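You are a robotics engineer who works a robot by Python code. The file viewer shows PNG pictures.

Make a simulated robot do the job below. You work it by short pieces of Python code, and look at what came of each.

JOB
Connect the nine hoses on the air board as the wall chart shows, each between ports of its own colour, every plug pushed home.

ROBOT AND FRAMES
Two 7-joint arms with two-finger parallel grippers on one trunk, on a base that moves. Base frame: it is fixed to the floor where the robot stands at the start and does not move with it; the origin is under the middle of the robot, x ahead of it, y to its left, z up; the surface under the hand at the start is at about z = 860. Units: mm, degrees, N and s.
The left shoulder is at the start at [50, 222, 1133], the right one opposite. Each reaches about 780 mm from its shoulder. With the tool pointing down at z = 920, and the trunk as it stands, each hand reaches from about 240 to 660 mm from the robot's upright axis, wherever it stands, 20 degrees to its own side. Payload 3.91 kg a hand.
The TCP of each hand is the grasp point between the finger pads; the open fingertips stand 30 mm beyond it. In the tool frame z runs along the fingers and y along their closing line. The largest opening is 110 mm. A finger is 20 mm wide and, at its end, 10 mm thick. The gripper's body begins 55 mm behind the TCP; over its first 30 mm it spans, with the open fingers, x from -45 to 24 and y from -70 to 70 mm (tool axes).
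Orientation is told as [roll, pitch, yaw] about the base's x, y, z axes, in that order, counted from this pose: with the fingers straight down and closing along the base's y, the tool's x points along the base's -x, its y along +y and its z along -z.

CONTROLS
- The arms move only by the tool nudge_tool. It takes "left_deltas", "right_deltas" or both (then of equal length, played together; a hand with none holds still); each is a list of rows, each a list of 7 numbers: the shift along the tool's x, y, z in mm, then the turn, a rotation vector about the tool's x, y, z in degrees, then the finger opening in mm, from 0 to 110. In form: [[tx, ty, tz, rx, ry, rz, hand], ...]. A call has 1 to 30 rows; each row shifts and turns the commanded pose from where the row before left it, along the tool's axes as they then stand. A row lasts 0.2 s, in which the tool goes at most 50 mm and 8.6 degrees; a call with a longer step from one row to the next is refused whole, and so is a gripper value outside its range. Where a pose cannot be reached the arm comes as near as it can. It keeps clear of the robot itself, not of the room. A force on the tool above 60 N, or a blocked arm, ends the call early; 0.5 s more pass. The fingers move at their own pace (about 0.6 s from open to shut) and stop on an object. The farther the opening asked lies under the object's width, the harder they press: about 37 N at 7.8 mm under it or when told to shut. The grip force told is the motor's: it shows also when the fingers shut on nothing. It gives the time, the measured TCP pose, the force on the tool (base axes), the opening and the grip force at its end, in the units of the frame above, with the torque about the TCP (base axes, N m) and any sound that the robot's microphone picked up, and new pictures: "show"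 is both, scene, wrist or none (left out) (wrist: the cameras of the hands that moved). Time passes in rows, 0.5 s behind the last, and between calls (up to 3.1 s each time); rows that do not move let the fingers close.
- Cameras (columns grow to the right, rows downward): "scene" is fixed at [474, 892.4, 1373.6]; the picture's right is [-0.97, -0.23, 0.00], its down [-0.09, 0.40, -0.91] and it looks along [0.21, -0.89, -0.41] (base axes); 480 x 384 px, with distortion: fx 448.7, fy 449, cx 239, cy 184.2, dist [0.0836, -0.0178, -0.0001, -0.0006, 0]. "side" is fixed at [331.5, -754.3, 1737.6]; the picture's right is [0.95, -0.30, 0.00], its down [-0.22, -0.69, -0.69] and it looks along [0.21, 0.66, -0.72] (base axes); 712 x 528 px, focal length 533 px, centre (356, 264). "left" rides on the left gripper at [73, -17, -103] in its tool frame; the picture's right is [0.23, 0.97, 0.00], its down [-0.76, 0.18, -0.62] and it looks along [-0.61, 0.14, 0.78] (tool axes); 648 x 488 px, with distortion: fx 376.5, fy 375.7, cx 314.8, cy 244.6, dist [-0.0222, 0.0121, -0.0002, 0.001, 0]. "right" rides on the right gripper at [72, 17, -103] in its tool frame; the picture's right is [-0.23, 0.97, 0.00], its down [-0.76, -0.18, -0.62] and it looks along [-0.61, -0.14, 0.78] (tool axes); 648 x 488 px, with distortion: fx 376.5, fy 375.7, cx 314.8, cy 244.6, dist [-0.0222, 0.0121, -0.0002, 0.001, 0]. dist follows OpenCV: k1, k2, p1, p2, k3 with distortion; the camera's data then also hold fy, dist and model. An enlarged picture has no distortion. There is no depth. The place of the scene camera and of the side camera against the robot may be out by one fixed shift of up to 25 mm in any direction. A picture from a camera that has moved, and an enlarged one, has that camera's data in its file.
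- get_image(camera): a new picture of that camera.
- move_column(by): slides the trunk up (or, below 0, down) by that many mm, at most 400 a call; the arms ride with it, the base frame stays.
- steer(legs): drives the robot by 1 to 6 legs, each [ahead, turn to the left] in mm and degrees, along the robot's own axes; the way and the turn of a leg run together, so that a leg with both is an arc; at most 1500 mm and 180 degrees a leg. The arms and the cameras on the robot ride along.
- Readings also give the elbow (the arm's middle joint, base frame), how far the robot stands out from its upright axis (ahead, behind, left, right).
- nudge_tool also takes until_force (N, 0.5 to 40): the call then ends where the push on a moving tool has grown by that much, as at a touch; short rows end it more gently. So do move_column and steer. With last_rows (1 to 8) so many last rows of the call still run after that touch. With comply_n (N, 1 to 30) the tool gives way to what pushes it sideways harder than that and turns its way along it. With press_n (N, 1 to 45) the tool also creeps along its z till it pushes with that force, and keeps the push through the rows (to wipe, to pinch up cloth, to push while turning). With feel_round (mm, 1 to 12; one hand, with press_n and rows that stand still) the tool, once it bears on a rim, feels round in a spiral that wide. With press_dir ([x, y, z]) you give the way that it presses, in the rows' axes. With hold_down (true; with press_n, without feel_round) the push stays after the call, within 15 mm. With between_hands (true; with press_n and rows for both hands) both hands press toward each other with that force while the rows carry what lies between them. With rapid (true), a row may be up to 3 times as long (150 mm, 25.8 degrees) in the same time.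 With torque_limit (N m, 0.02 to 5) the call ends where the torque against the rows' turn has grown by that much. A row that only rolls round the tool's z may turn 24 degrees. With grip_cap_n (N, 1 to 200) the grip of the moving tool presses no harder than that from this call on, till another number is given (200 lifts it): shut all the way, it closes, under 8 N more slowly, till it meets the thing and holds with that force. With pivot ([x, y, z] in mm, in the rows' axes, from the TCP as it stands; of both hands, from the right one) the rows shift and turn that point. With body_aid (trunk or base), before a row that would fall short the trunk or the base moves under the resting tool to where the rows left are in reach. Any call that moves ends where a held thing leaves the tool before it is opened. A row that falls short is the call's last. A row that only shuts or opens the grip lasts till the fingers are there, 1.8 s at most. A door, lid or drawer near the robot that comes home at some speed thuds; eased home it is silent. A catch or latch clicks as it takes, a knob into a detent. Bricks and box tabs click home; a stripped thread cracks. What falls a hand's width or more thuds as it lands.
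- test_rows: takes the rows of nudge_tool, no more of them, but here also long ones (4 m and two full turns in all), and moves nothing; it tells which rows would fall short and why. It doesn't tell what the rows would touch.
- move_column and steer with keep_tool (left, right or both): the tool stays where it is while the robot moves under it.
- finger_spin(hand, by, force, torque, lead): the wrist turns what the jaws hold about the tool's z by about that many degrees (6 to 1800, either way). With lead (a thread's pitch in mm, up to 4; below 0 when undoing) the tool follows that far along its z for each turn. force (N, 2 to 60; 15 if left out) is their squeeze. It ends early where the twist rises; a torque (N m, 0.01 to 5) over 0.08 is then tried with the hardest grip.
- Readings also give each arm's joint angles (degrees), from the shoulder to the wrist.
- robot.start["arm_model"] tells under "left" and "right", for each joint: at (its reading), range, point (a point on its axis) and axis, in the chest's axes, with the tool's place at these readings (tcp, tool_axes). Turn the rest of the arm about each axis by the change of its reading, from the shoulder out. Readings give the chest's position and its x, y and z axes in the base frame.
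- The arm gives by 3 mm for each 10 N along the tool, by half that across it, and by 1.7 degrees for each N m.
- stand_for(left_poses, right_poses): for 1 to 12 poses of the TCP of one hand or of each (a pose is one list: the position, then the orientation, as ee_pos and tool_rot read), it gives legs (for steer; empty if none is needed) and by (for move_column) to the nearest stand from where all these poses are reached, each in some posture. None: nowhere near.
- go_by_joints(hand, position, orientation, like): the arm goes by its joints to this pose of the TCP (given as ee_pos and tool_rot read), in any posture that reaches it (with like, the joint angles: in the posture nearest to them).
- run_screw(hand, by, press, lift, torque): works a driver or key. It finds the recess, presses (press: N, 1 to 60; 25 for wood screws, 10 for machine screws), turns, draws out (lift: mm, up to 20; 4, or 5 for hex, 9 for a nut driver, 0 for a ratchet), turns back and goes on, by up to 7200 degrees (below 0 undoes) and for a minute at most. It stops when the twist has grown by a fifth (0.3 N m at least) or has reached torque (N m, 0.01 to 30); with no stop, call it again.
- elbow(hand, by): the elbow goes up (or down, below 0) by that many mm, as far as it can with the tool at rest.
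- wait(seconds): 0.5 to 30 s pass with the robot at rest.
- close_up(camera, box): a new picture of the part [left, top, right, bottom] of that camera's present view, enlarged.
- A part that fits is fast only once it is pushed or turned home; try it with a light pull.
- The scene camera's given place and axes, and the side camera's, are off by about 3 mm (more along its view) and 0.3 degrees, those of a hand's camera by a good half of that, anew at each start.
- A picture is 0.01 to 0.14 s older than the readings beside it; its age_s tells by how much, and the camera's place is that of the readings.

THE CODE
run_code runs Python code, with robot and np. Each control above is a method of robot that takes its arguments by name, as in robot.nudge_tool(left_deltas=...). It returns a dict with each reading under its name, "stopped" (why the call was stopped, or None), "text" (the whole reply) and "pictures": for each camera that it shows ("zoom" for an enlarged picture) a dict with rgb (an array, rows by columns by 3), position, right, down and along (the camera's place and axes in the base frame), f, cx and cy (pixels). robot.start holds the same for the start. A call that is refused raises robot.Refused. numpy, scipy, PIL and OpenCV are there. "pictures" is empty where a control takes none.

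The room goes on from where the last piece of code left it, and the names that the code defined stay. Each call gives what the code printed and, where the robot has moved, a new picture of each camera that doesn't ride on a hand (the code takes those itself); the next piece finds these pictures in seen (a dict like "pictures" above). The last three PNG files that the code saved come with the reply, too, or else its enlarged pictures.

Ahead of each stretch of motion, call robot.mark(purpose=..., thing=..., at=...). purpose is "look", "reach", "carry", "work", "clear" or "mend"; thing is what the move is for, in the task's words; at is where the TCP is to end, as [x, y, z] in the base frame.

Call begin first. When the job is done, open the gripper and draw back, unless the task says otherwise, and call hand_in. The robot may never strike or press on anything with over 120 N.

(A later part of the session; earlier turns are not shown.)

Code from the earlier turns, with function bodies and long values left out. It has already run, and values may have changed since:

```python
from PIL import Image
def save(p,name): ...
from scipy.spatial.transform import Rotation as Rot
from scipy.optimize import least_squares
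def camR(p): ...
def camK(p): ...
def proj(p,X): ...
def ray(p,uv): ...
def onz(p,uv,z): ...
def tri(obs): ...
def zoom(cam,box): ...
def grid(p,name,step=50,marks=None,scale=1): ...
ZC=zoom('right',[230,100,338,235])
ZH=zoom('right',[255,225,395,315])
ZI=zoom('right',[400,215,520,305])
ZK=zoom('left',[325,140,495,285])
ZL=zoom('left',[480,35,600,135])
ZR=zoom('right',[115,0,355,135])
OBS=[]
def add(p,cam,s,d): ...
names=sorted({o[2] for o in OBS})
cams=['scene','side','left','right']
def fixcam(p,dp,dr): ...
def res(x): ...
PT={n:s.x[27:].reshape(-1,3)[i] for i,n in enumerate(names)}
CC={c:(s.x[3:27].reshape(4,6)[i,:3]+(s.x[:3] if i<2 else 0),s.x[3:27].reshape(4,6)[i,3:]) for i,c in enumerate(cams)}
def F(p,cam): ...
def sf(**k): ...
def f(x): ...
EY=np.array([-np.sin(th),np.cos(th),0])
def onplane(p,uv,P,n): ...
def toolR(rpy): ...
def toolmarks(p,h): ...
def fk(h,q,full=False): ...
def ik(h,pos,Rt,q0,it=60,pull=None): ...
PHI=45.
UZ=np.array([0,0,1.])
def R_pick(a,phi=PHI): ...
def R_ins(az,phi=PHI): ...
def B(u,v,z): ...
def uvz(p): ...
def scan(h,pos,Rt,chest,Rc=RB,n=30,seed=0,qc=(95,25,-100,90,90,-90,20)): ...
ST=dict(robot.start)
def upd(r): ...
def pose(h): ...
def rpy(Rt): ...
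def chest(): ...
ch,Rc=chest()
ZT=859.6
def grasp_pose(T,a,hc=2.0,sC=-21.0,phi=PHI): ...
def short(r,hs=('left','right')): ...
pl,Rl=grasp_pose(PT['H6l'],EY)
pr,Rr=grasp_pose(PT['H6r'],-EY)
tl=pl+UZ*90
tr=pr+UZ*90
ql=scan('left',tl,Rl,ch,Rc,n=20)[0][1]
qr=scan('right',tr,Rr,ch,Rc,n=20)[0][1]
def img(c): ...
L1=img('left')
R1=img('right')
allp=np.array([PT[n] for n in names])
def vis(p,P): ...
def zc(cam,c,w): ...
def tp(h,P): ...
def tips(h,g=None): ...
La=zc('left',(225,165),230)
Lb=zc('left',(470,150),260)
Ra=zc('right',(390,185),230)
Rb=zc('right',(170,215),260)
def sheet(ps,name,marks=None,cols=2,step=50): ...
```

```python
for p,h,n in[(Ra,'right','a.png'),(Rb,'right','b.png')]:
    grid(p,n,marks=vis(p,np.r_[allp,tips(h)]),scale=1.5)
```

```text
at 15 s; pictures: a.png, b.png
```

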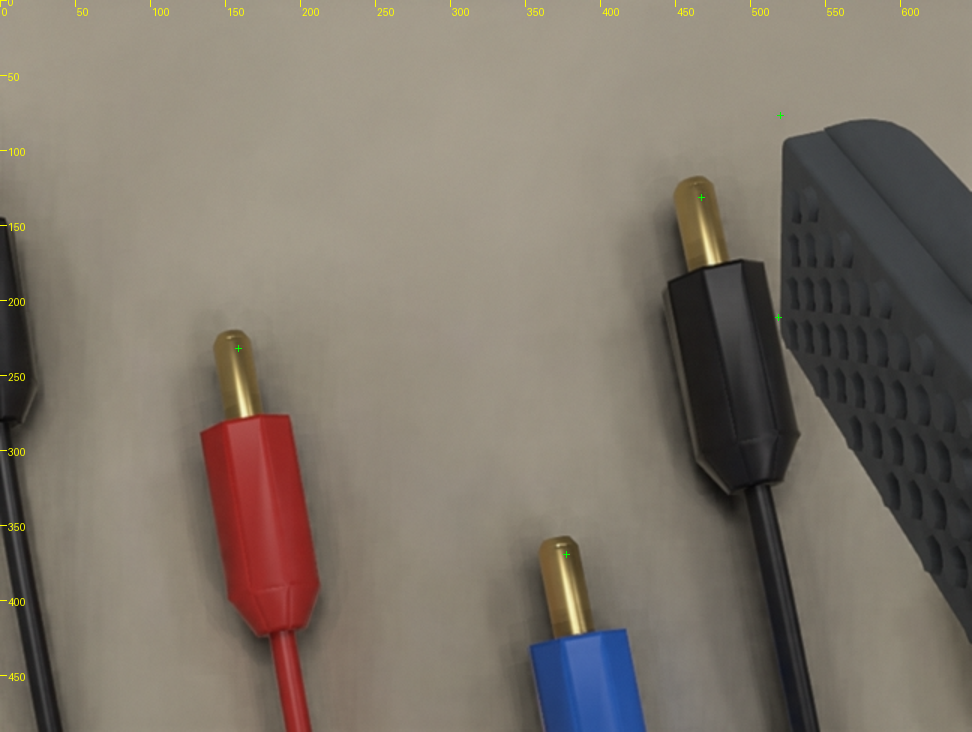

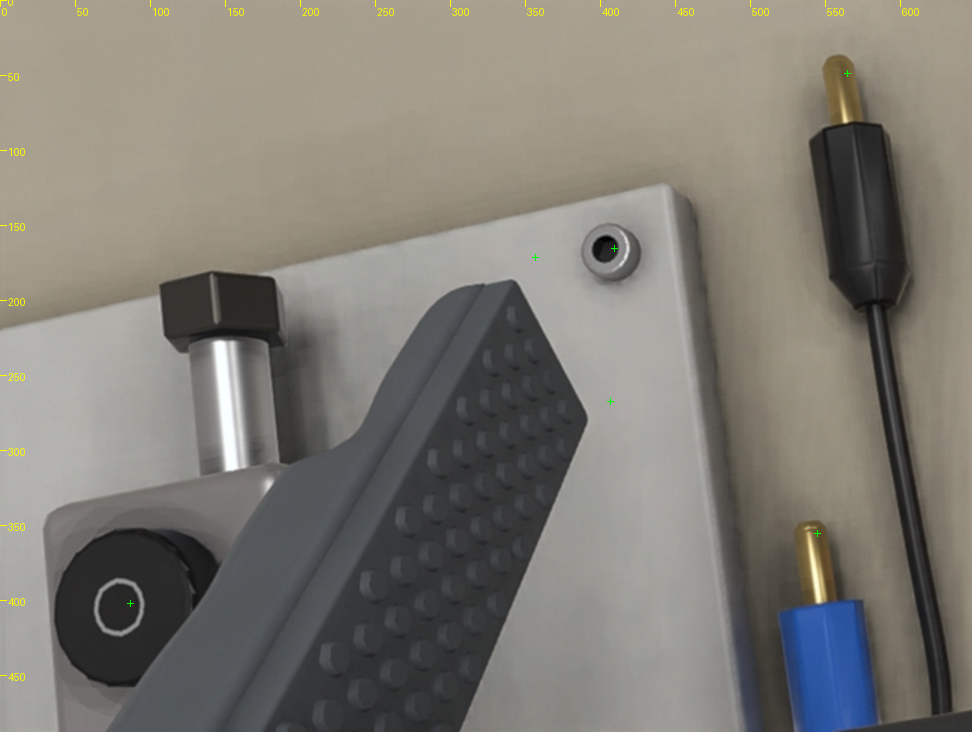

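```python
for z,h in[(ZH,'right'),(ZI,'right'),(ZC,'right'),(ZR,'right'),(ZK,'left'),(ZL,'left')]:
    z['tool']=(np.array(robot.start[h+'_ee_pos']),toolR(robot.start[h+'_tool_rot']))
add(La,'left',1.5,{'H3l':(165,45),'H5l':(585,138),'H4l':(328,402),'H6l':(806,445)})
add(Lb,'left',1.5,{'H8l':(192,331),'sNL':(378,118),'PLk':(849,387.5)})
add(Ra,'right',1.5,{'H6r':(232,348),'H4r':(694,197),'H5r':(559,556)})
add(Rb,'right',1.5,{'H7r':(838,70),'H8r':(810,538),'sNR':(605,249),'CLk':(119.5,607)})
def px(uv,s=1.5): return (np.array(uv,float)+.5)/s-.5
FOBS=[('left',La,(1,-54.85),px((286,220))),('left',La,(-1,-54.85),px((286,412))),('left',Lb,(1,54.85),px((430,518))),('left',Lb,(-1,54.85),px((356,656))),
      ('right',Ra,(1,55),px((783,141))),('right',Ra,(-1,55),px((781,333))),('right',Rb,(1,-55),px((514,279))),('right',Rb,(-1,-55),px((588,419)))]
def fixhand(p,dp,dr,e=np.zeros(6)):
    Rt=p['tool'][1]; return fixcam(p,Rt@dp+e[:3],Rt@dr+e[3:])
def run_ba():
    global PT,CC,FW
    keys=sorted({(o[0],)+tuple(o[1]['tool'][0]) for o in OBS if 'tool' in o[1]})
    nE=len(keys)
    def res(x):
        sh=x[:3]; C=x[3:27].reshape(4,6); fw=x[27:29]; E=x[29:29+6*nE].reshape(-1,6); P=x[29+6*nE:].reshape(-1,3); r=[]; cache={}
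        for cam,p,k,uv in OBS:
            i=cams.index(cam)
            if id(p) not in cache:
                cache[id(p)]=fixcam(p,C[i,:3]+sh,C[i,3:]) if i<2 else fixhand(p,C[i,:3],C[i,3:],E[keys.index((cam,)+tuple(p['tool'][0]))])
            r+=list((proj(cache[id(p)],P[names.index(k)])[0]-uv)/(1.5 if k[0]=='H' else 0.8))
        for cam,p,(sx,y),uv in FOBS:
            i=cams.index(cam); t,Rt=p['tool']
            r+=list((proj(fixhand(p,C[i,:3],C[i,3:]),t+Rt@np.array([sx*fw[0],y,fw[1]]))[0]-uv)/1.5)
        r+=list(sh/14)+[(fw[0]-9.7)/.5,(fw[1]-29.8)/.4]
        for i in range(4): r+=list(C[i,:3]/(2.5 if i<2 else 1.3))+list(C[i,3:]/(0.25 if i<2 else 0.17))
        r+=list((E[:,:3]/0.3).ravel())+list((E[:,3:]/0.06).ravel())
        hz=np.array([P[j,2] for j,n in enumerate(names) if n[0]=='H']); r+=list((hz-hz.mean())/0.2)
        hz=np.array([P[j,2] for j,n in enumerate(names) if n[0] not in 'Hs']); r+=list((hz-hz.mean())/0.15)
        return np.array(r)
    x0=np.r_[np.zeros(27),9.7,29.8,np.zeros(6*nE),np.array([PT[n] for n in names]).ravel()]
    s=least_squares(res,x0); x=s.x; print('cost',s.cost,len(s.fun)-len(x0),'shift',x[:3],'finger',x[27:29]); C=x[3:27].reshape(4,6); print(C); print(x[29:29+6*nE].reshape(-1,6))
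    P=x[29+6*nE:].reshape(-1,3); print('moved',np.mean(P-np.array([PT[n] for n in names]),0))
    PT={n:P[i] for i,n in enumerate(names)}; CC={c:(C[i,:3]+(x[:3] if i<2 else 0),C[i,3:]) for i,c in enumerate(cams)}; FW=x[27:29]
run_ba()
def F(p,cam): return fixhand(p,*CC[cam]) if cam in('left','right') else fixcam(p,*CC[cam])
for n in names: print(n,uvz(PT[n]).round(1),end=' | ')
ZAX=np.mean([PT[n][2] for n in names if n[0]=='H']); ZP_=PT['P'][2]; print(ZAX,ZP_)
q=F(La,'left'); pts=[onz(q,px(uv),ZAX) for uv in[(587,120),(585,138),(579,199),(528,412)]]; print([uvz(p).round(1) for p in pts])
print('w',uvz(onz(q,px((511,280)),ZAX+2)),uvz(onz(q,px((601,290)),ZAX-2)),'pin',uvz(onz(q,px((562,170)),ZAX)),uvz(onz(q,px((598,172)),ZAX)))
q=F(Ra,'right'); pts=[onz(q,px(uv),ZAX) for uv in[(230,329),(232,348),(243,419),(282,632)]]; print([uvz(p).round(1) for p in pts])
```

```text
cost 39.17396012175895 140 shift [ 11.94  -5.94 -11.78] finger [ 9.49 28.42]
[[-1.5   1.07  0.43  0.06 -0.2  -0.16]
 [ 1.88 -1.26 -0.8   0.09  0.02  0.09]
 [ 0.63 -2.7   0.94 -0.15 -0.19 -0.15]
 [-0.28  1.32  2.81  0.12 -0.07 -0.03]]
[[ 0.06  0.19  0.08  0.07 -0.02  0.  ]
 [ 0.03 -0.35  0.04 -0.06 -0.01 -0.01]
 [-0.24 -0.22  0.11 -0.05  0.03 -0.01]
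 [ 0.15  0.38 -0.22  0.07 -0.02  0.  ]]
moved [ 0.19 -0.34 -1.81]
1b [752.2  92.2 919.4] | 1k [702.2  92.2 919.4] | 2b [752.2  48.3 919.4] | 2k [702.3  48.  919.4] | 3b [752.3   4.3 919.4] | 3k [702.4   4.2 919.4] | 4b [752.2 -39.5 919.4] | 4k [702.4 -39.7 919.4] | CLb [ 702.5 -121.4  919.4] | CLk [ 702.7 -225.5  919.5] | H1l [336.1 355.5 865.9] | H1r [ 336.4 -198.6  865.9] | H2l [379.5 364.8 865.8] | H2r [ 371.8 -189.5  865.9] | H3l [451.1 328.8 866. ] | H3r [ 452.2 -226.2  865.9] | H4l [484.8 280.2 866. ] | H4r [ 485.1 -274.9  866. ] | H5l [513.9 329.4 865.9] | H5r [ 514.2 -225.8  865.9] | H6l [556.  288.8 865.9] | H6r [ 556.6 -266.5  865.9] | H7l [593.7 249.1 865.9] | H7r [ 594.9 -306.4  866. ] | H8l [612.3 331.7 865.9] | H8r [ 612.9 -223.4  865.8] | H9n [ 337.2 -354.4  866. ] | P [727.2 136.2 919.4] | PAb [822.  218.2 919.4] | PAk [821.7 322.  919.4] | PLb [702.3 218.1 919.4] | PLk [702.1 322.3 919.4] | TAb [ 822.2 -121.3  919.4] | TAk [ 822.3 -225.1  919.3] | bar [838.9 100.3 919.4] | sNL [639.  376.1 875.1] | sNR [ 640.  -279.8  874.6] | 865.9229758994612 919.378036174391
[array([513.6, 333.1, 865.9]), array([513.8, 330.1, 865.9]), array([514.7, 320.3, 865.9]), array([513.4, 285.5, 865.9])]
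w [507.34 304.56 867.92] [520.46 307.46 863.92] pin [511.34 324.22 865.92] [516.74 325.2  865.92]
[array([ 556.1, -270.4,  865.9]), array([ 556.3, -267.4,  865.9]), array([ 556.4, -256.1,  865.9]), array([ 556. , -222.7,  865.9])]
at 15 s; pictures: none, as the robot has not moved
```

```python
from scipy.interpolate import PchipInterpolator
ZT=ZAX-7.8
GAPC={'left':110.,'right':110.}
def key(h,p=None,Rt=None,g=None):
    p0,R0_=pose(h)
    return np.r_[p0 if p is None else p, rpy(R0_ if Rt is None else Rt), GAPC[h] if g is None else g]
def mkrows(K,n):
    # K: list of (time 0..1, key); returns n rows
    ts=[k[0] for k in K]; V=np.array([k[1] for k in K]); V[:,3:6]=np.degrees(np.unwrap(np.radians(V[:,3:6]),axis=0))
    f=PchipInterpolator(ts,V,axis=0); x=np.linspace(0,1,n+1); s=0.45*x+0.55*(x*x*(3-2*x)); Y=f(s); rows=[]
    for a,b in zip(Y[:-1],Y[1:]):
        Ra_,Rb_=toolR(a[3:6]),toolR(b[3:6])
        rows.append([float(v) for v in np.r_[Ra_.T@(b[:3]-a[:3]),np.degrees(Rot.from_matrix(Ra_.T@Rb_).as_rotvec()),np.clip(b[6],0,110)]])
    return rows,Y
def plan(paths,vmax=42,wmax=8.2,nmin=1):
    Ks={h:[(0,key(h))]+list(K) for h,K in paths.items()}
    for n in range(nmin,120):
        out={h:mkrows(K,n) for h,K in Ks.items()}
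        if all(np.linalg.norm(np.array(o[0])[:,:3],axis=1).max()<=vmax and np.linalg.norm(np.array(o[0])[:,3:6],axis=1).max()<=wmax for o in out.values()): break
    return {h:o[0] for h,o in out.items()},{h:o[1] for h,o in out.items()}
def send(rows,quiet=False,**kw):
    n=len(next(iter(rows.values())))
    for i in range(0,n,30):
        r=upd(robot.nudge_tool(**{h+'_deltas':v[i:i+30] for h,v in rows.items()},**kw))
        if r['stopped']: break
    for h,v in rows.items(): GAPC[h]=v[-1][6]
    if not quiet: short(r,hs=list(rows))
    return r
def test(rows):
    n=len(next(iter(rows.values())))
    t=robot.test_rows(**{h+'_deltas':v[:30] for h,v in rows.items()}); return t
def move(paths,vmax=42,wmax=8.2,nmin=1,quiet=False,**kw):
    rows,Y=plan(paths,vmax,wmax,nmin); return send(rows,quiet,**kw)
pl,Rl=grasp_pose(PT['H6l'],EY,hc=1.0); pr,Rr=grasp_pose(PT['H6r'],-EY,hc=1.0)
rows,Y=plan({'left':[(0.7,key('left',pl+UZ*40,Rl,28)),(1,key('left',pl+UZ*9,Rl,28))],'right':[(0.7,key('right',pr+UZ*40,Rr,28)),(1,key('right',pr+UZ*9,Rr,28))]},nmin=6)
print(test(rows)); print(uvz(pl),uvz(pr))
robot.mark(purpose='reach',thing='red hose, both plugs',at=list(pl))
r=send(rows)
L2=zc('left',(300,195),220);R2=zc('right',(330,195),220)
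grid(F(L2,'left'),'a.png',marks=vis(F(L2,'left'),np.r_[allp*0+[PT[n] for n in names],tips('left')]),scale=1.5);grid(F(R2,'right'),'b.png',marks=vis(F(R2,'right'),np.r_[[PT[n] for n in names],tips('right')]),scale=1.5)
```

```text
{'stopped': None, 'text': 'every row is in reach', 'every row is in reach': '', 'pictures': {}}
[555.99 242.5  887.41] [ 556.57 -220.16  887.41]
t=16.6
 l uvz [557.6 243.  894.5] rpy [ -0.1  45.1 -95.2] F [-1.   0.4 -0.4] gap 28.2/0N q [ 104   16 -132   84   87  -94  -28] elb [ 432  264 1188]
 r uvz [ 558.8 -219.1  895.1] rpy [-0.4 45.1 84.9] F [-0.   0.1 -0.2] gap 28.4/0N q [ 104   15 -132   84   88  -95  -26] elb [ 389 -312 1188]
 chest [74.2, -2.6, 1132.2] left joints allow a turn about the tool's z of: [140.0, -200.0] | right joints allow a turn about the tool's z of: [200.0, -140.0] | stops so far: 1
at 17 s; pictures: scene, side, a.png, b.png
```

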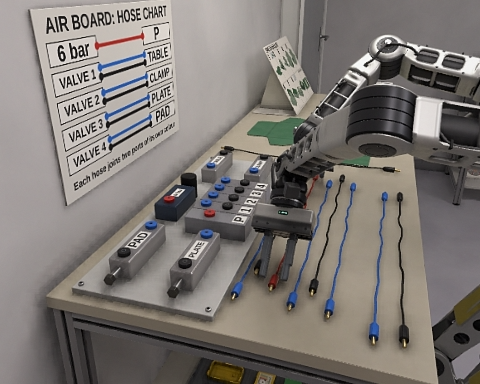

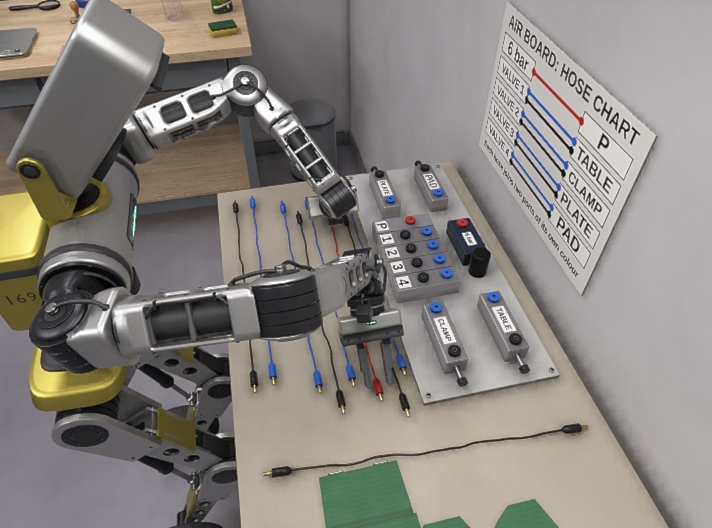

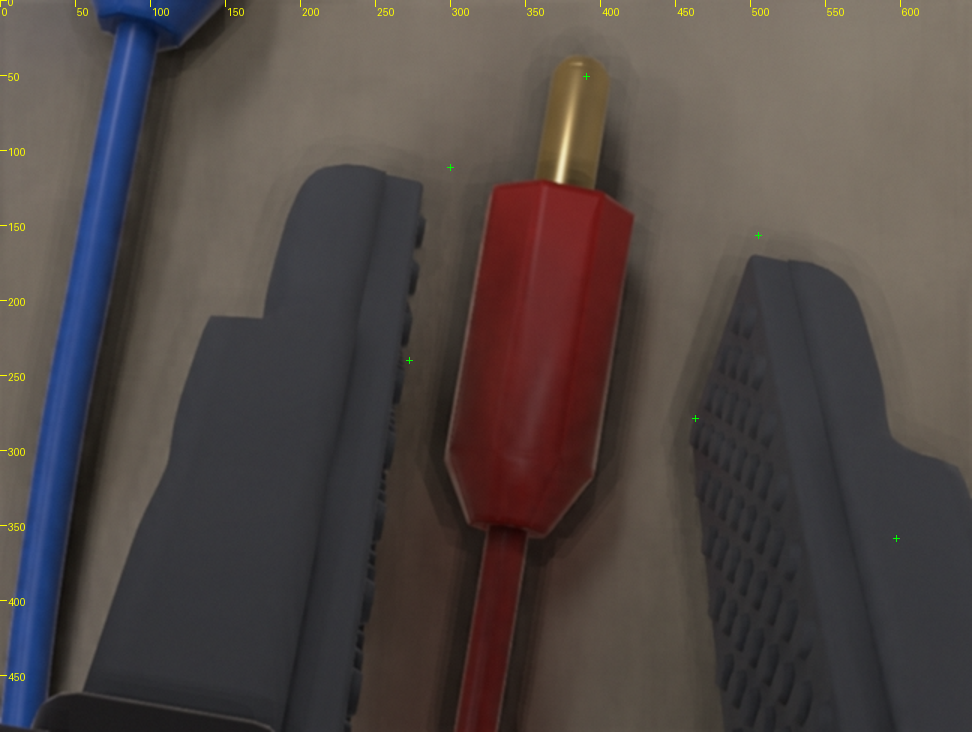

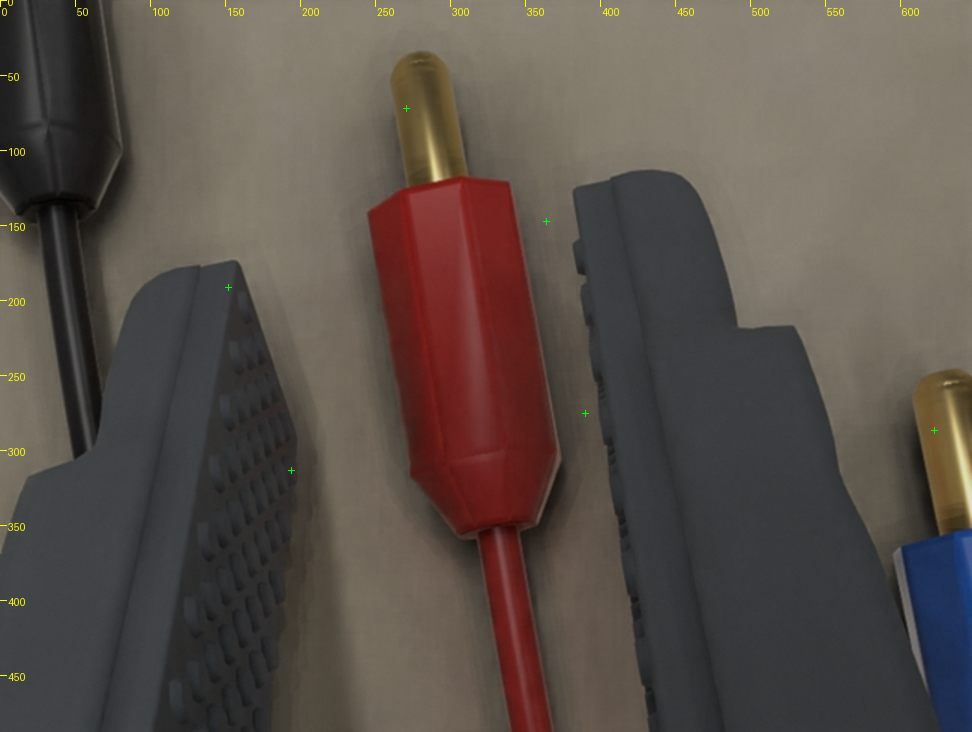

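```python
def camtool(p):
    t,Rt=p['tool']; return Rt.T@(p['position']-t),(camR(p)@Rt).round(3)[2]
for p in (La,L2,ZK,Ra,R2,ZC): print(camtool(p),p['age_s'],p['position'])
g=robot.get_image(camera='right'); print(g.keys(),g['text'])
L3=zc('left',(300,195),220);R3=zc('right',(330,195),220)
for p in (L3,R3): print(camtool(p),p['age_s'],p['position'])
def show(p,cam,n,extra=None,scale=1.5):
    q=F(p,cam); P=np.array([PT[k] for k in names])
    if cam in('left','right'): P=np.r_[P,tips(cam)]
    if extra is not None: P=np.r_[P,np.atleast_2d(extra)]
    grid(q,n,marks=vis(q,P),scale=scale)
show(L3,'left','a.png');show(R3,'right','b.png')
```

```text
(array([  71.4 ,  -15.48, -104.73]), array([-0.61,  0.14,  0.78])) 0.027 [ 555.8  175.7 1104.4]
(array([  71.87,  -16.92, -106.35]), array([-0.61,  0.14,  0.78])) 0.047 [ 556.6  174.  1020.5]
(array([  72.23,  -17.67, -103.6 ]), array([-0.61,  0.14,  0.78])) 0.039 [ 324.7   61.3 1251.3]
(array([  72.09,   15.57, -104.41]), array([-0.61, -0.14,  0.78])) 0.028 [ 521.8 -240.1 1105. ]
(array([  74.8 ,   17.44, -102.99]), array([-0.6 , -0.14,  0.78])) 0.014 [ 522.9 -242.1 1020.7]
(array([  72.4,   19.3, -104.2]), array([-0.61, -0.14,  0.78])) 0.04 [ 280.1 -178.5 1327.6]
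dict_keys(['stopped', 'text', 'taken', 'pictures']) taken
(array([  71.87,  -16.92, -106.35]), array([-0.61,  0.14,  0.78])) 0.047 [ 556.6  174.  1020.5]
(array([  74.8 ,   17.44, -102.99]), array([-0.6 , -0.14,  0.78])) 0.014 [ 522.9 -242.1 1020.7]
at 17 s; pictures: a.png, b.png
```

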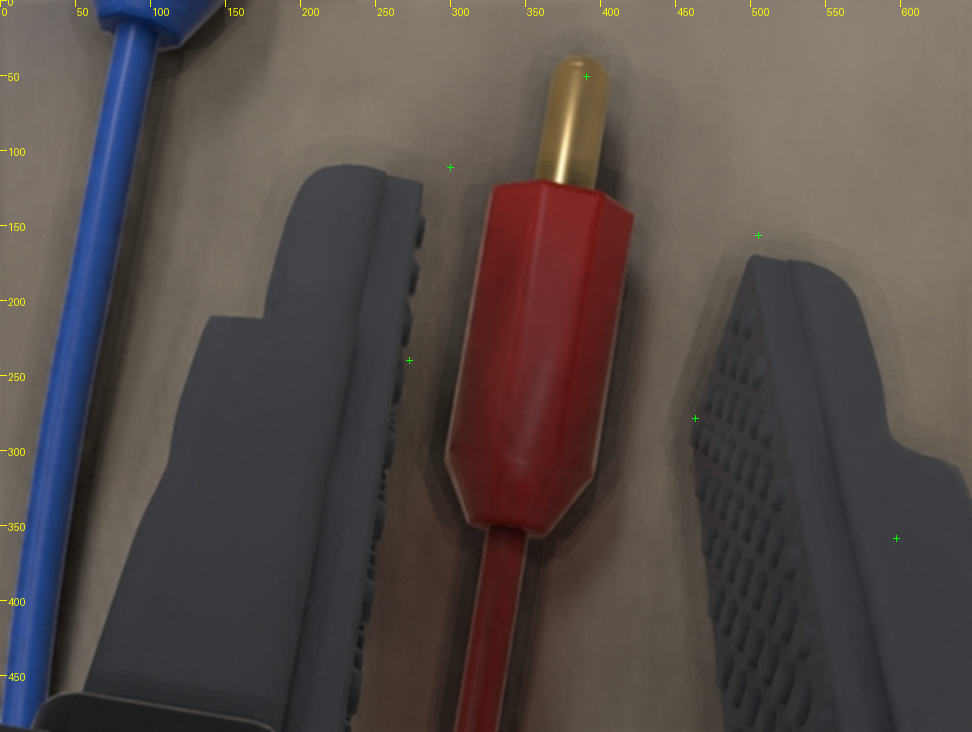

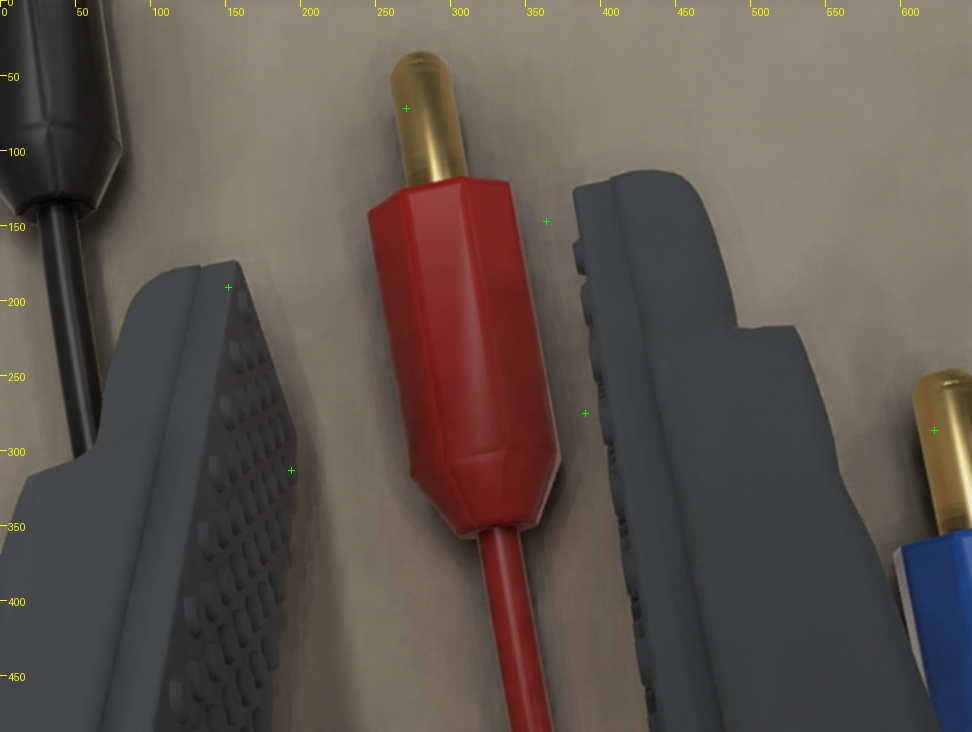

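```python
r=upd(robot.wait(seconds=0.5)); short(r)
L3=zc('left',(300,195),220);R3=zc('right',(330,195),220)
for p in (L3,R3): print(camtool(p),p['age_s'],p['position'])
for p in (La,L2,L3,ZK,Ra,R2,R3,ZC): print(Rot.from_matrix(camR(p)@p['tool'][1]).as_rotvec(degrees=True))
print(np.abs(L3['rgb'].astype(int)-L2['rgb']).mean())
show(L3,'left','a.png');show(R3,'right','b.png')
```

```text
t=17.1
 l uvz [557.4 242.9 894.7] rpy [ -0.1  45.  -95.1] F [-0.1 -0.3  0.1] gap 28.2/0N q [ 104   16 -132   84   87  -94  -28] elb [ 432  264 1188]
 r uvz [ 558.5 -219.1  895.2] rpy [-0.5 45.1 85. ] F [0.4 0.4 0.4] gap 28.4/0N q [ 104   16 -131   84   88  -95  -26] elb [ 389 -312 1188]
 chest [74.1, -2.6, 1132.2] stops so far: 1
(array([  71.84,  -17.07, -106.46]), array([-0.61,  0.14,  0.78])) 0.024 [ 556.3  174.  1020.8]
(array([  74.92,   17.11, -103.05]), array([-0.61, -0.14,  0.78])) 0.025 [ 522.7 -242.2 1020.9]
[ 32.4   25.81 -73.89]
[ 32.44  25.94 -73.7 ]
[ 32.48  25.87 -73.82]
[ 32.47  25.8  -73.84]
[ 27.25  34.73 -98.76]
[ 27.17  34.59 -98.69]
[ 27.31  34.5  -98.8 ]
[ 27.37  34.53 -98.76]
4.0979347972745055
at 17 s; pictures: scene, side, a.png, b.png
```

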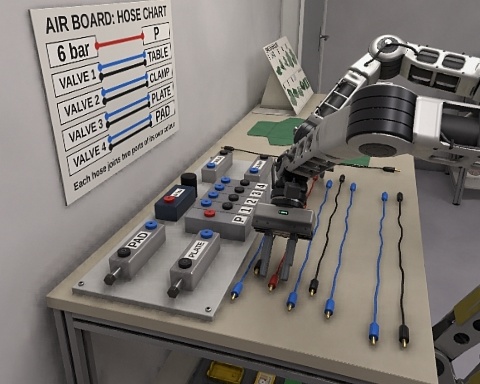

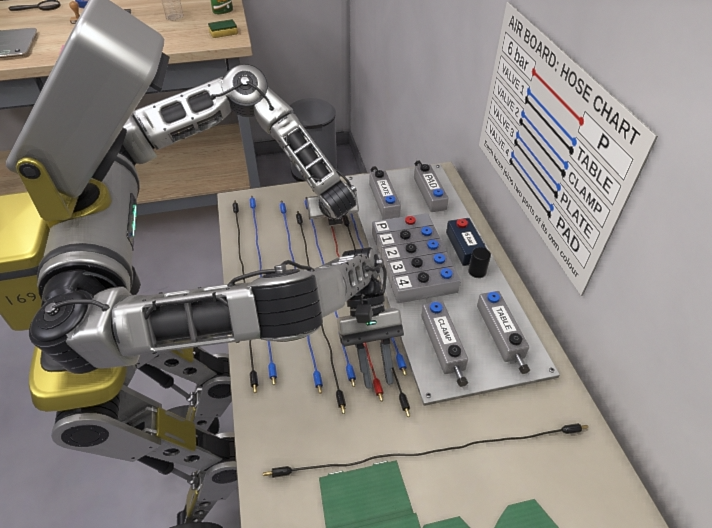

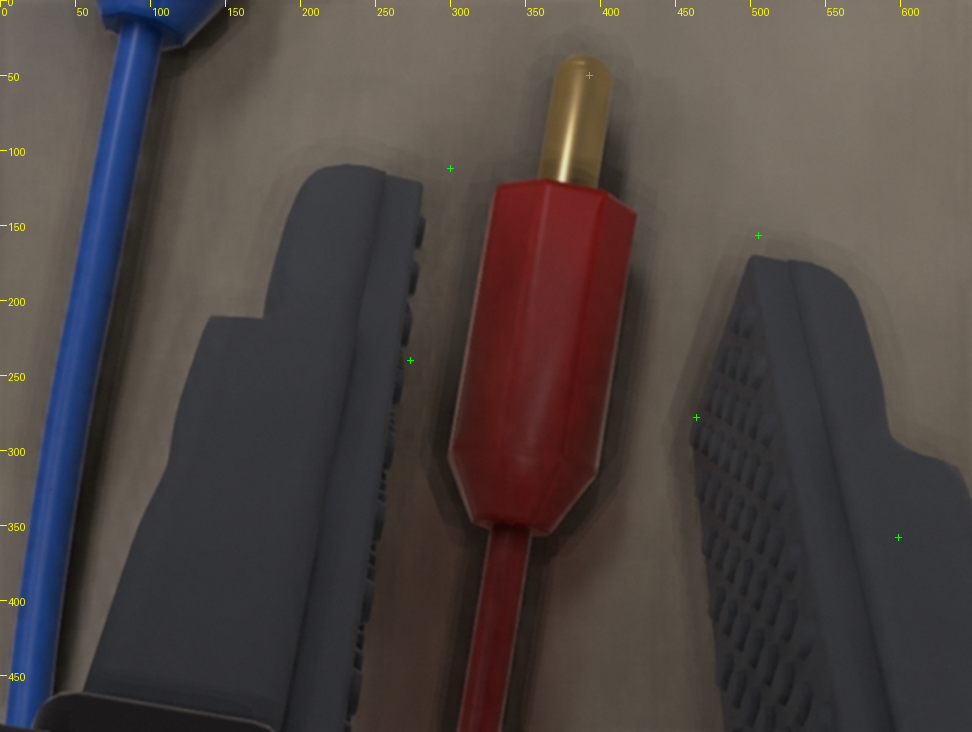

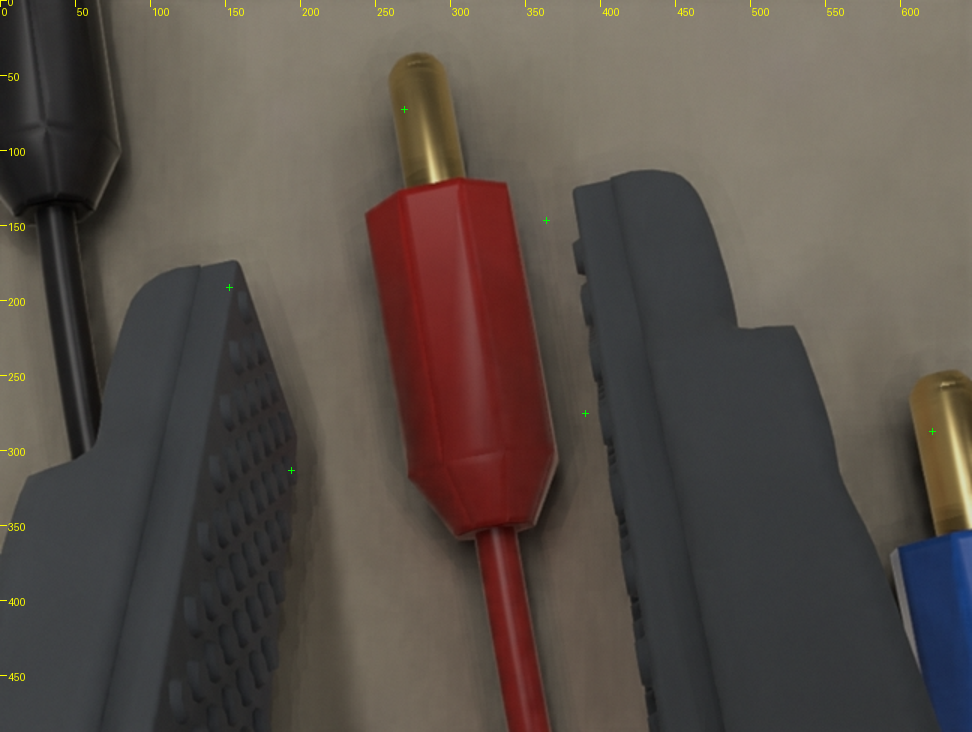

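```python
def apply_rows(P,rows):
    p,Rt=P[0].copy(),P[1].copy()
    for w in rows:
        p=p+Rt@np.array(w[:3]); Rt=Rt@Rot.from_rotvec(np.radians(w[3:6])).as_matrix()
    return p,Rt
Rl0,Rr0=R_pick(EY),R_pick(-EY)
CMD={'left':apply_rows((tl,Rl0),rows['left']),'right':apply_rows((tr,Rr0),rows['right'])}
for h in CMD: print(uvz(CMD[h][0]),rpy(CMD[h][1]))
MR={'left':Rot.from_rotvec([32.45,25.85,-73.81],degrees=True).as_matrix(),'right':Rot.from_rotvec([27.28,34.59,-98.75],degrees=True).as_matrix()}
MP={'left':np.array([73,-17,-103.]),'right':np.array([73,17,-103.])}
def handcam(p,cam,tool,dp,dr):
    t,Rt=tool; q=dict(p); Rm=MR[cam]@Rot.from_rotvec(np.radians(dr)).as_matrix().T@Rt.T
    q['right'],q['down'],q['along']=Rm; q['position']=t+Rt@(MP[cam]+dp); return q
add(L3,'left',1.5,{'H6l':(583,85)}); add(R3,'right',1.5,{'H6r':(418,83),'H5r':(946,400)})
FOBS+=[('left',L3,(1,-14.1),px((423,184))),('left',L3,(1,14.1),px((752,255))),('left',L3,(-1,14.1),px((690,445))),
       ('right',R3,(1,14.2),px((573,188))),('right',R3,(1,-14.2),px((238,260))),('right',R3,(-1,-14.2),px((297,445)))]
def run_ba():
    global PT,CC,FW,EE
    keys=sorted({(o[0],)+tuple(o[1]['tool'][0]) for o in OBS if 'tool' in o[1]}); nE=len(keys)
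    rep={ (o[0],)+tuple(o[1]['tool'][0]):o[1] for o in OBS if 'tool' in o[1]}
    def res(x):
        sh=x[:3]; C=x[3:27].reshape(4,6); fw=x[27:30]; E=x[30:30+6*nE].reshape(-1,6); P=x[30+6*nE:].reshape(-1,3); r=[]; cache={}
        for cam,p,k,uv in OBS:
            i=cams.index(cam)
            if id(p) not in cache:
                if i<2: cache[id(p)]=fixcam(p,C[i,:3]+sh,C[i,3:])
                else:
                    e=E[keys.index((cam,)+tuple(p['tool'][0]))]
                    cache[id(p)]=handcam(p,cam,(p['tool'][0]+e[:3],Rot.from_rotvec(np.radians(e[3:])).as_matrix()@p['tool'][1]),C[i,:3],C[i,3:])
            r+=list((proj(cache[id(p)],P[names.index(k)])[0]-uv)/(1.5 if k[0]=='H' else 0.8))
        for cam,p,(sx,y),uv in FOBS:
            i=cams.index(cam)
            r+=list((proj(handcam(p,cam,(np.zeros(3),np.eye(3)),C[i,:3],C[i,3:]),np.array([sx*fw[0],y+np.sign(y)*fw[2],fw[1]]))[0]-uv)/1.5)
        r+=list(sh/14)+[(fw[0]-9.7)/.5,(fw[1]-29.8)/.5,fw[2]/1.]
        for i in range(4): r+=list(C[i,:3]/(2.5 if i<2 else 1.3))+list(C[i,3:]/(0.25 if i<2 else 0.17))
        r+=list((E[:,:3]/0.8).ravel())+list((E[:,3:]/0.08).ravel())
        for j,k in enumerate(keys):
            p=rep[k]; r+=list((p['tool'][0]+E[j,:3]+p['tool'][1]@MP[k[0]]-p['position'])/1.0)
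        hz=np.array([P[j,2] for j,n in enumerate(names) if n[0]=='H']); r+=list((hz-hz.mean())/0.2)
        hz=np.array([P[j,2] for j,n in enumerate(names) if n[0] not in 'Hs']); r+=list((hz-hz.mean())/0.15)
        return np.array(r)
    x0=np.r_[np.zeros(27),9.7,29.8,0,np.zeros(6*nE),np.array([PT[n] for n in names]).ravel()]
    s=least_squares(res,x0); x=s.x; print('cost',s.cost,len(s.fun)-len(x0),'shift',x[:3],'finger',x[27:30]); C=x[3:27].reshape(4,6); print(C)
    EE=dict(zip(keys,x[30:30+6*nE].reshape(-1,6)))
    for k in keys:
        p=rep[k]; print(k[0],'true',uvz(np.array(k[1:])+EE[k][:3]),'reading err',uvz(-EE[k][:3]),'camplace err',uvz(p['position']-p['tool'][1]@MP[k[0]]-p['tool'][0]-EE[k][:3]),EE[k][3:])
    P=x[30+6*nE:].reshape(-1,3); print('moved',np.mean(P-np.array([PT[n] for n in names]),0))
    PT={n:P[i] for i,n in enumerate(names)}; CC={c:(C[i,:3]+(x[:3] if i<2 else 0),C[i,3:]) for i,c in enumerate(cams)}; FW=x[27:30]
run_ba(); print(uvz(tl),uvz(tr))
ZAX=np.mean([PT[n][2] for n in names if n[0]=='H']); print(ZAX,PT['P'][2],uvz(PT['H6l']),uvz(PT['H6r']))
```

```text
[556.95 241.25 896.39] [  0.   44.9 -94.8]
[ 558.45 -220.09  896.2 ] [-0.3 45.1 85.2]
cost 50.12655768298203 176 shift [ 11.29  -6.22 -10.65] finger [ 9.83 29.65  0.84]
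[[-0.71  1.45  0.46  0.06 -0.2  -0.17]
 [ 1.07 -1.65 -0.8   0.09 -0.05  0.08]
 [ 0.29 -1.   -1.23  0.04 -0.12 -0.1 ]
 [-0.05 -0.88  0.68 -0.12 -0.08 -0.11]]
left true [ 389.7   110.88 1148.1 ] reading err [-0.52  0.14 -0.4 ] camplace err [ 0.3  -0.47  0.2 ] [ 0.03 -0.01 -0.03]
left true [555.95 242.35 980.01] reading err [-0.81  1.66 -0.11] camplace err [ 0.72 -0.7  -0.03] [-0.03 -0.   -0.03]
left true [557.   241.92 895.42] reading err [ 0.44  0.98 -0.72] camplace err [ 0.35 -2.29  0.91] [0.   0.   0.01]
right true [ 367.24 -167.3  1223.82] reading err [ 0.13 -1.27 -0.42] camplace err [0.54 1.07 0.78] [0.02 0.   0.06]
right true [ 555.54 -218.83  979.78] reading err [-0.91 -0.83  0.32] camplace err [0.52 0.8  0.67] [ 0.02 -0.02 -0.  ]
right true [ 558.37 -219.86  895.94] reading err [ 0.14  0.72 -0.74] camplace err [ 0.01 -0.6   0.65] [-0.01  0.   -0.01]
moved [-0.01 -0.41  0.88]
[556.11 242.91 979.88] [ 556.21 -219.44  979.88]
866.7449622258431 920.3217967866472 [556.18 288.45 866.75] [ 556.53 -266.94  866.72]
at 17 s; pictures: none, as the robot has not moved
```

```python
ZT=859.2
def pose(h): return CMD[h][0].copy(),CMD[h][1].copy()
def meas(h): return np.array(ST[h+'_ee_pos'],float),toolR(ST[h+'_tool_rot'])
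def F(p,cam): return handcam(p,cam,p['tool'],*CC[cam]) if cam in('left','right') else fixcam(p,*CC[cam])
LOG=[]
def send(rows,quiet=False,**kw):
    n=len(next(iter(rows.values())))
    for i in range(0,n,30):
        r=upd(robot.nudge_tool(**{h+'_deltas':v[i:i+30] for h,v in rows.items()},**kw))
        if r['stopped'] or 'press_n' in kw or 'comply_n' in kw:
            for h in rows: CMD[h]=meas(h)
        else:
            for h,v in rows.items(): CMD[h]=apply_rows(CMD[h],v[i:i+30])
        if r['stopped']: break
    for h,v in rows.items(): GAPC[h]=v[-1][6]
    if not quiet: short(r,hs=list(rows))
    for h in rows:
        e=uvz(meas(h)[0]-CMD[h][0]); LOG.append((h,e))
        if not quiet: print('  ',h,'meas-cmd',e.round(1),np.degrees(Rot.from_matrix(meas(h)[1]@CMD[h][1].T).as_rotvec()).round(1))
    return r
def still(h,g,n=1): return [[0,0,0,0,0,0,float(g)]]*n
pl,Rl=grasp_pose(PT['H6l'],EY,hc=1.5); pr,Rr=grasp_pose(PT['H6r'],-EY,hc=1.5)
rows,Y=plan({'left':[(1,key('left',pl,Rl,28))],'right':[(1,key('right',pr,Rr,28))]},nmin=3)
r=send(rows)
if not r['stopped'] and all(abs(ST[h+'_wrist_force'][2])<4 for h in CMD):
    r=send({h:still(h,0,2) for h in CMD})
L4=zc('left',(300,195),220);R4=zc('right',(330,195),220)
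show(L4,'left','a.png');show(R4,'right','b.png')
```

```text
t=18.2
 l uvz [556.1 242.  888.6] rpy [  0.   45.  -94.5] F [-0.5  0.4 -0.4] gap 28.2/0N q [ 103   16 -132   84   87  -94  -27] elb [ 430  263 1184]
 r uvz [ 556.3 -219.7  888.7] rpy [ 0.1 45.2 85.4] F [ 0.  -0.6  0. ] gap 28.4/0N q [ 103   15 -132   84   88  -95  -26] elb [ 395 -310 1182]
 chest [74.1, -2.6, 1132.2] left joints allow a turn about the tool's z of: [140.0, -200.0] | right joints allow a turn about the tool's z of: [200.0, -140.0] | stops so far: 1
   left meas-cmd [-0.1 -0.1 -0.4] [-0.   0.   0.2]
   right meas-cmd [-0.2  0.9 -0.3] [-0.2  0.1 -0. ]
t=18.9
 l uvz [556.1 241.9 888.5] rpy [  0.   45.  -94.5] F [-0.4 -0.   0.1] gap 12.5/37N q [ 103   16 -132   84   87  -94  -27] elb [ 430  263 1184]
 r uvz [ 556.4 -219.7  888.5] rpy [ 0.1 45.2 85.4] F [-0.6 -0.   0.2] gap 12.7/38N q [ 103   15 -132   84   88  -95  -26] elb [ 395 -310 1182]
 chest [74.2, -2.6, 1132.2] left joints allow a turn about the tool's z of: [140.0, -200.0] | right joints allow a turn about the tool's z of: [200.0, -140.0] | stops so far: 1
   left meas-cmd [-0.1 -0.2 -0.5] [-0.   0.   0.2]
   right meas-cmd [-0.1  0.9 -0.5] [-0.2  0.1 -0. ]
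at 19 s; pictures: scene, side, a.png, b.png
```

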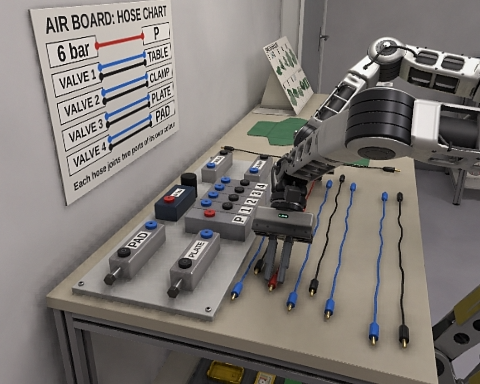

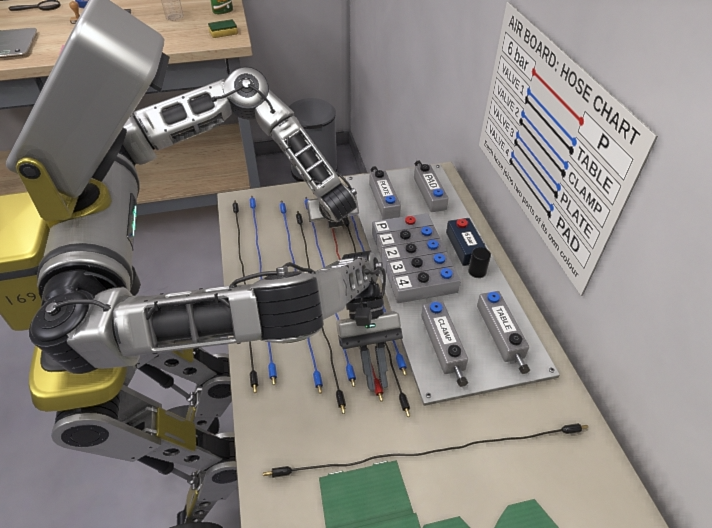

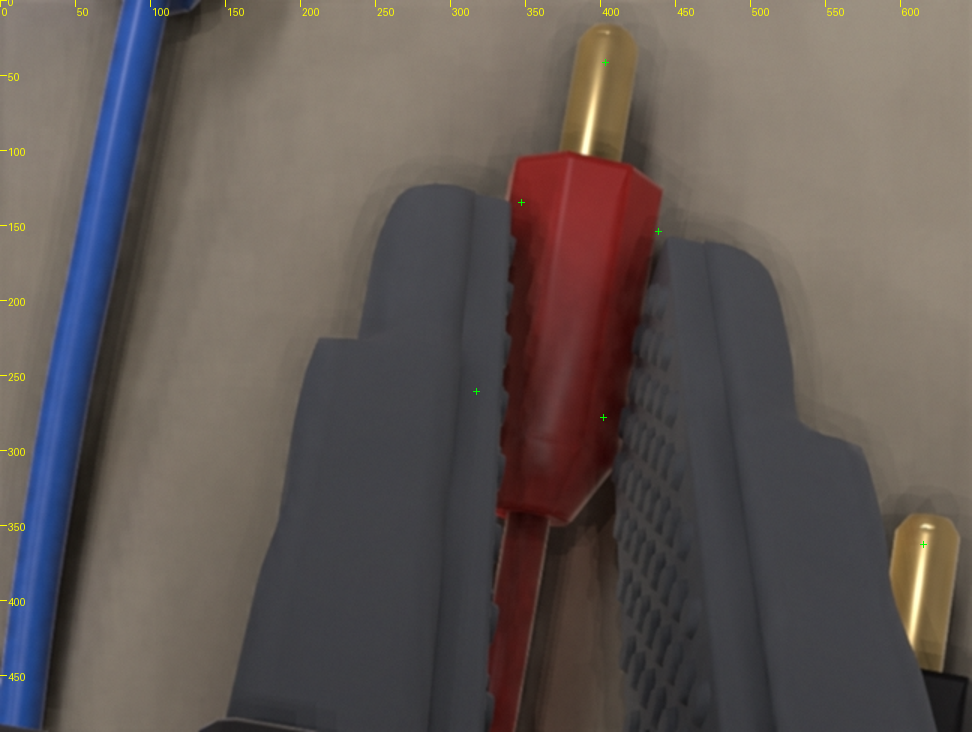

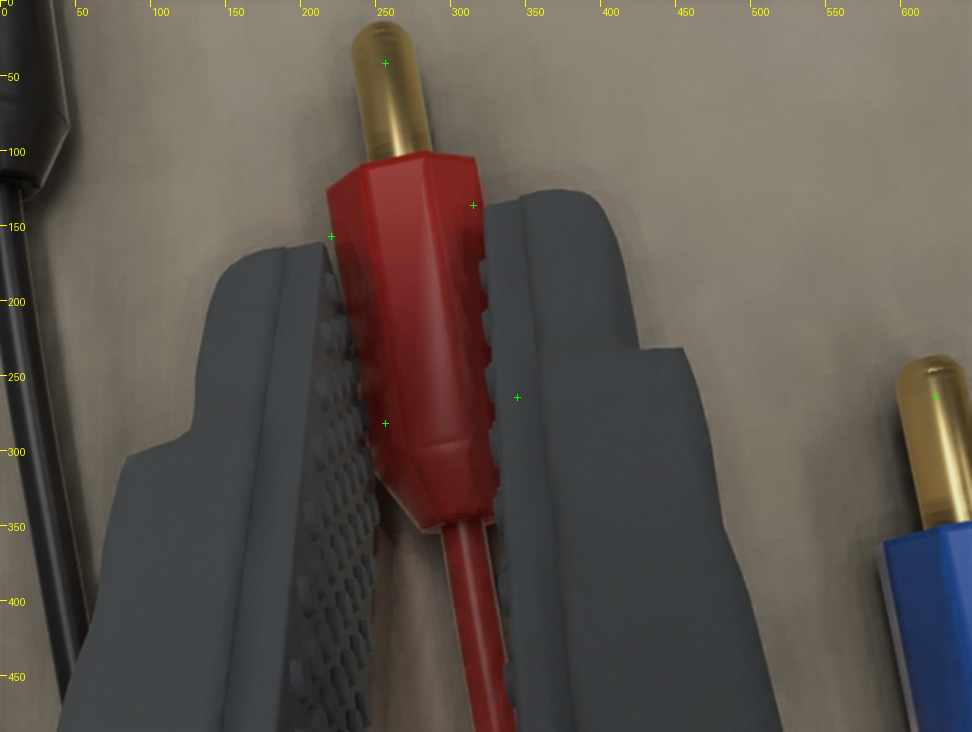

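```python
TIP={};AXP={}
def settip(h,T):
    p,Rt=pose(h); t=Rt.T@(T-p); t[1]=0; TIP[h]=t; AXP[h]=np.array([np.sin(np.radians(PHI)),0,np.cos(np.radians(PHI))])
settip('left',PT['H6l']); settip('right',PT['H6r']); print(TIP)
def tkey(h,tip=None,e=None,g=None):
    p,Rt=pose(h); return np.r_[p+Rt@TIP[h] if tip is None else tip, rpy(Rt) if e is None else e, GAPC[h] if g is None else g]
def mkrows(K,n,off=np.zeros(3)):
    ts=[k[0] for k in K]; V=np.array([k[1] for k in K]); V[:,3:6]=np.degrees(np.unwrap(np.radians(V[:,3:6]),axis=0))
    f=PchipInterpolator(ts,V,axis=0); x=np.linspace(0,1,n+1); s=0.45*x+0.55*(x*x*(3-2*x)); Y=f(s); rows=[]
    for y in Y: y[:3]-=toolR(y[3:6])@off
    for a,b in zip(Y[:-1],Y[1:]):
        Ra_,Rb_=toolR(a[3:6]),toolR(b[3:6])
        rows.append([float(v) for v in np.r_[Ra_.T@(b[:3]-a[:3]),np.degrees(Rot.from_matrix(Ra_.T@Rb_).as_rotvec()),np.clip(b[6],0,110)]])
    return rows,Y
def plan(paths,vmax=42,wmax=8.2,nmin=1,tip=False):
    Ks={h:[(0,tkey(h) if tip else key(h))]+list(K) for h,K in paths.items()}
    for n in range(nmin,120):
        out={h:mkrows(K,n,TIP[h] if tip else np.zeros(3)) for h,K in Ks.items()}
        if all(np.linalg.norm(np.array(o[0])[:,:3],axis=1).max()<=vmax and np.linalg.norm(np.array(o[0])[:,3:6],axis=1).max()<=wmax for o in out.values()): break
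    return {h:o[0] for h,o in out.items()},{h:o[1] for h,o in out.items()}
def along(Y,h,P): return np.array([y[:3]+toolR(y[3:6])@P for y in Y[h]])
def report(rows,Y):
    print('rows',len(next(iter(rows.values()))),test(rows)['text'])
    if len(Y)==2:
        rt={h:along(Y,h,TIP[h]-44.5*AXP[h]) for h in Y}; print('root dist',np.linalg.norm(rt['left']-rt['right'],axis=1).round())
        w={h:along(Y,h,np.array([0,0,-190.])) for h in Y}; print('wrist dist',np.linalg.norm(w['left']-w['right'],axis=1).round())
    for h in Y: print(h,'tip z',along(Y,h,TIP[h])[:,2].round())
rows,Y=plan({'left':[(0.2,tkey('left',B(557,280,905),[0,40,-92])),(0.6,tkey('left',B(635,390,1000),[0,-8,-45])),(1,tkey('left',B(745,480,995),[0,-45,10]))],
             'right':[(0.2,tkey('right',B(557,-245,905),[0,40,83])),(0.6,tkey('right',B(625,-40,1000),[0,-8,55])),(1,tkey('right',PT['P']+UZ*35,[0,-45,24]))]},tip=True)
report(rows,Y)
```

```text
{'left': array([17.05,  0.  , 48.49]), 'right': array([17.02,  0.  , 48.51])}
rows 33 every row is in reach
root dist [466. 464. 462. 459. 456. 452. 448. 443. 438. 433. 427. 420. 414. 408. 404. 400. 397. 395. 392. 390. 388. 385. 382. 379. 376. 373. 369. 366. 362. 359. 355.
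 352. 349. 347.]
wrist dist [194. 192. 191. 189. 189. 188. 189. 190. 192. 196. 205. 220. 242. 270. 303. 339. 375. 407. 434. 453. 467. 476. 481. 483. 480. 475. 466. 455. 443. 430. 417.
 404. 392. 382.]
left tip z [ 867.  869.  873.  876.  881.  885.  891.  897.  903.  910.  919.  929.  941.  952.  964.  975.  985.  993.  998. 1000. 1000. 1000. 1000. 1000. 1000.  999.
  999.  998.  998.  997.  997.  996.  996.  995.]
right tip z [ 867.  869.  873.  876.  881.  885.  891.  897.  903.  910.  919.  929.  941.  952.  964.  975.  985.  993.  998. 1000. 1000.  999.  998.  996.  994.  991.
  987.  983.  979.  974.  969.  964.  960.  955.]
at 19 s; pictures: scene, side
```

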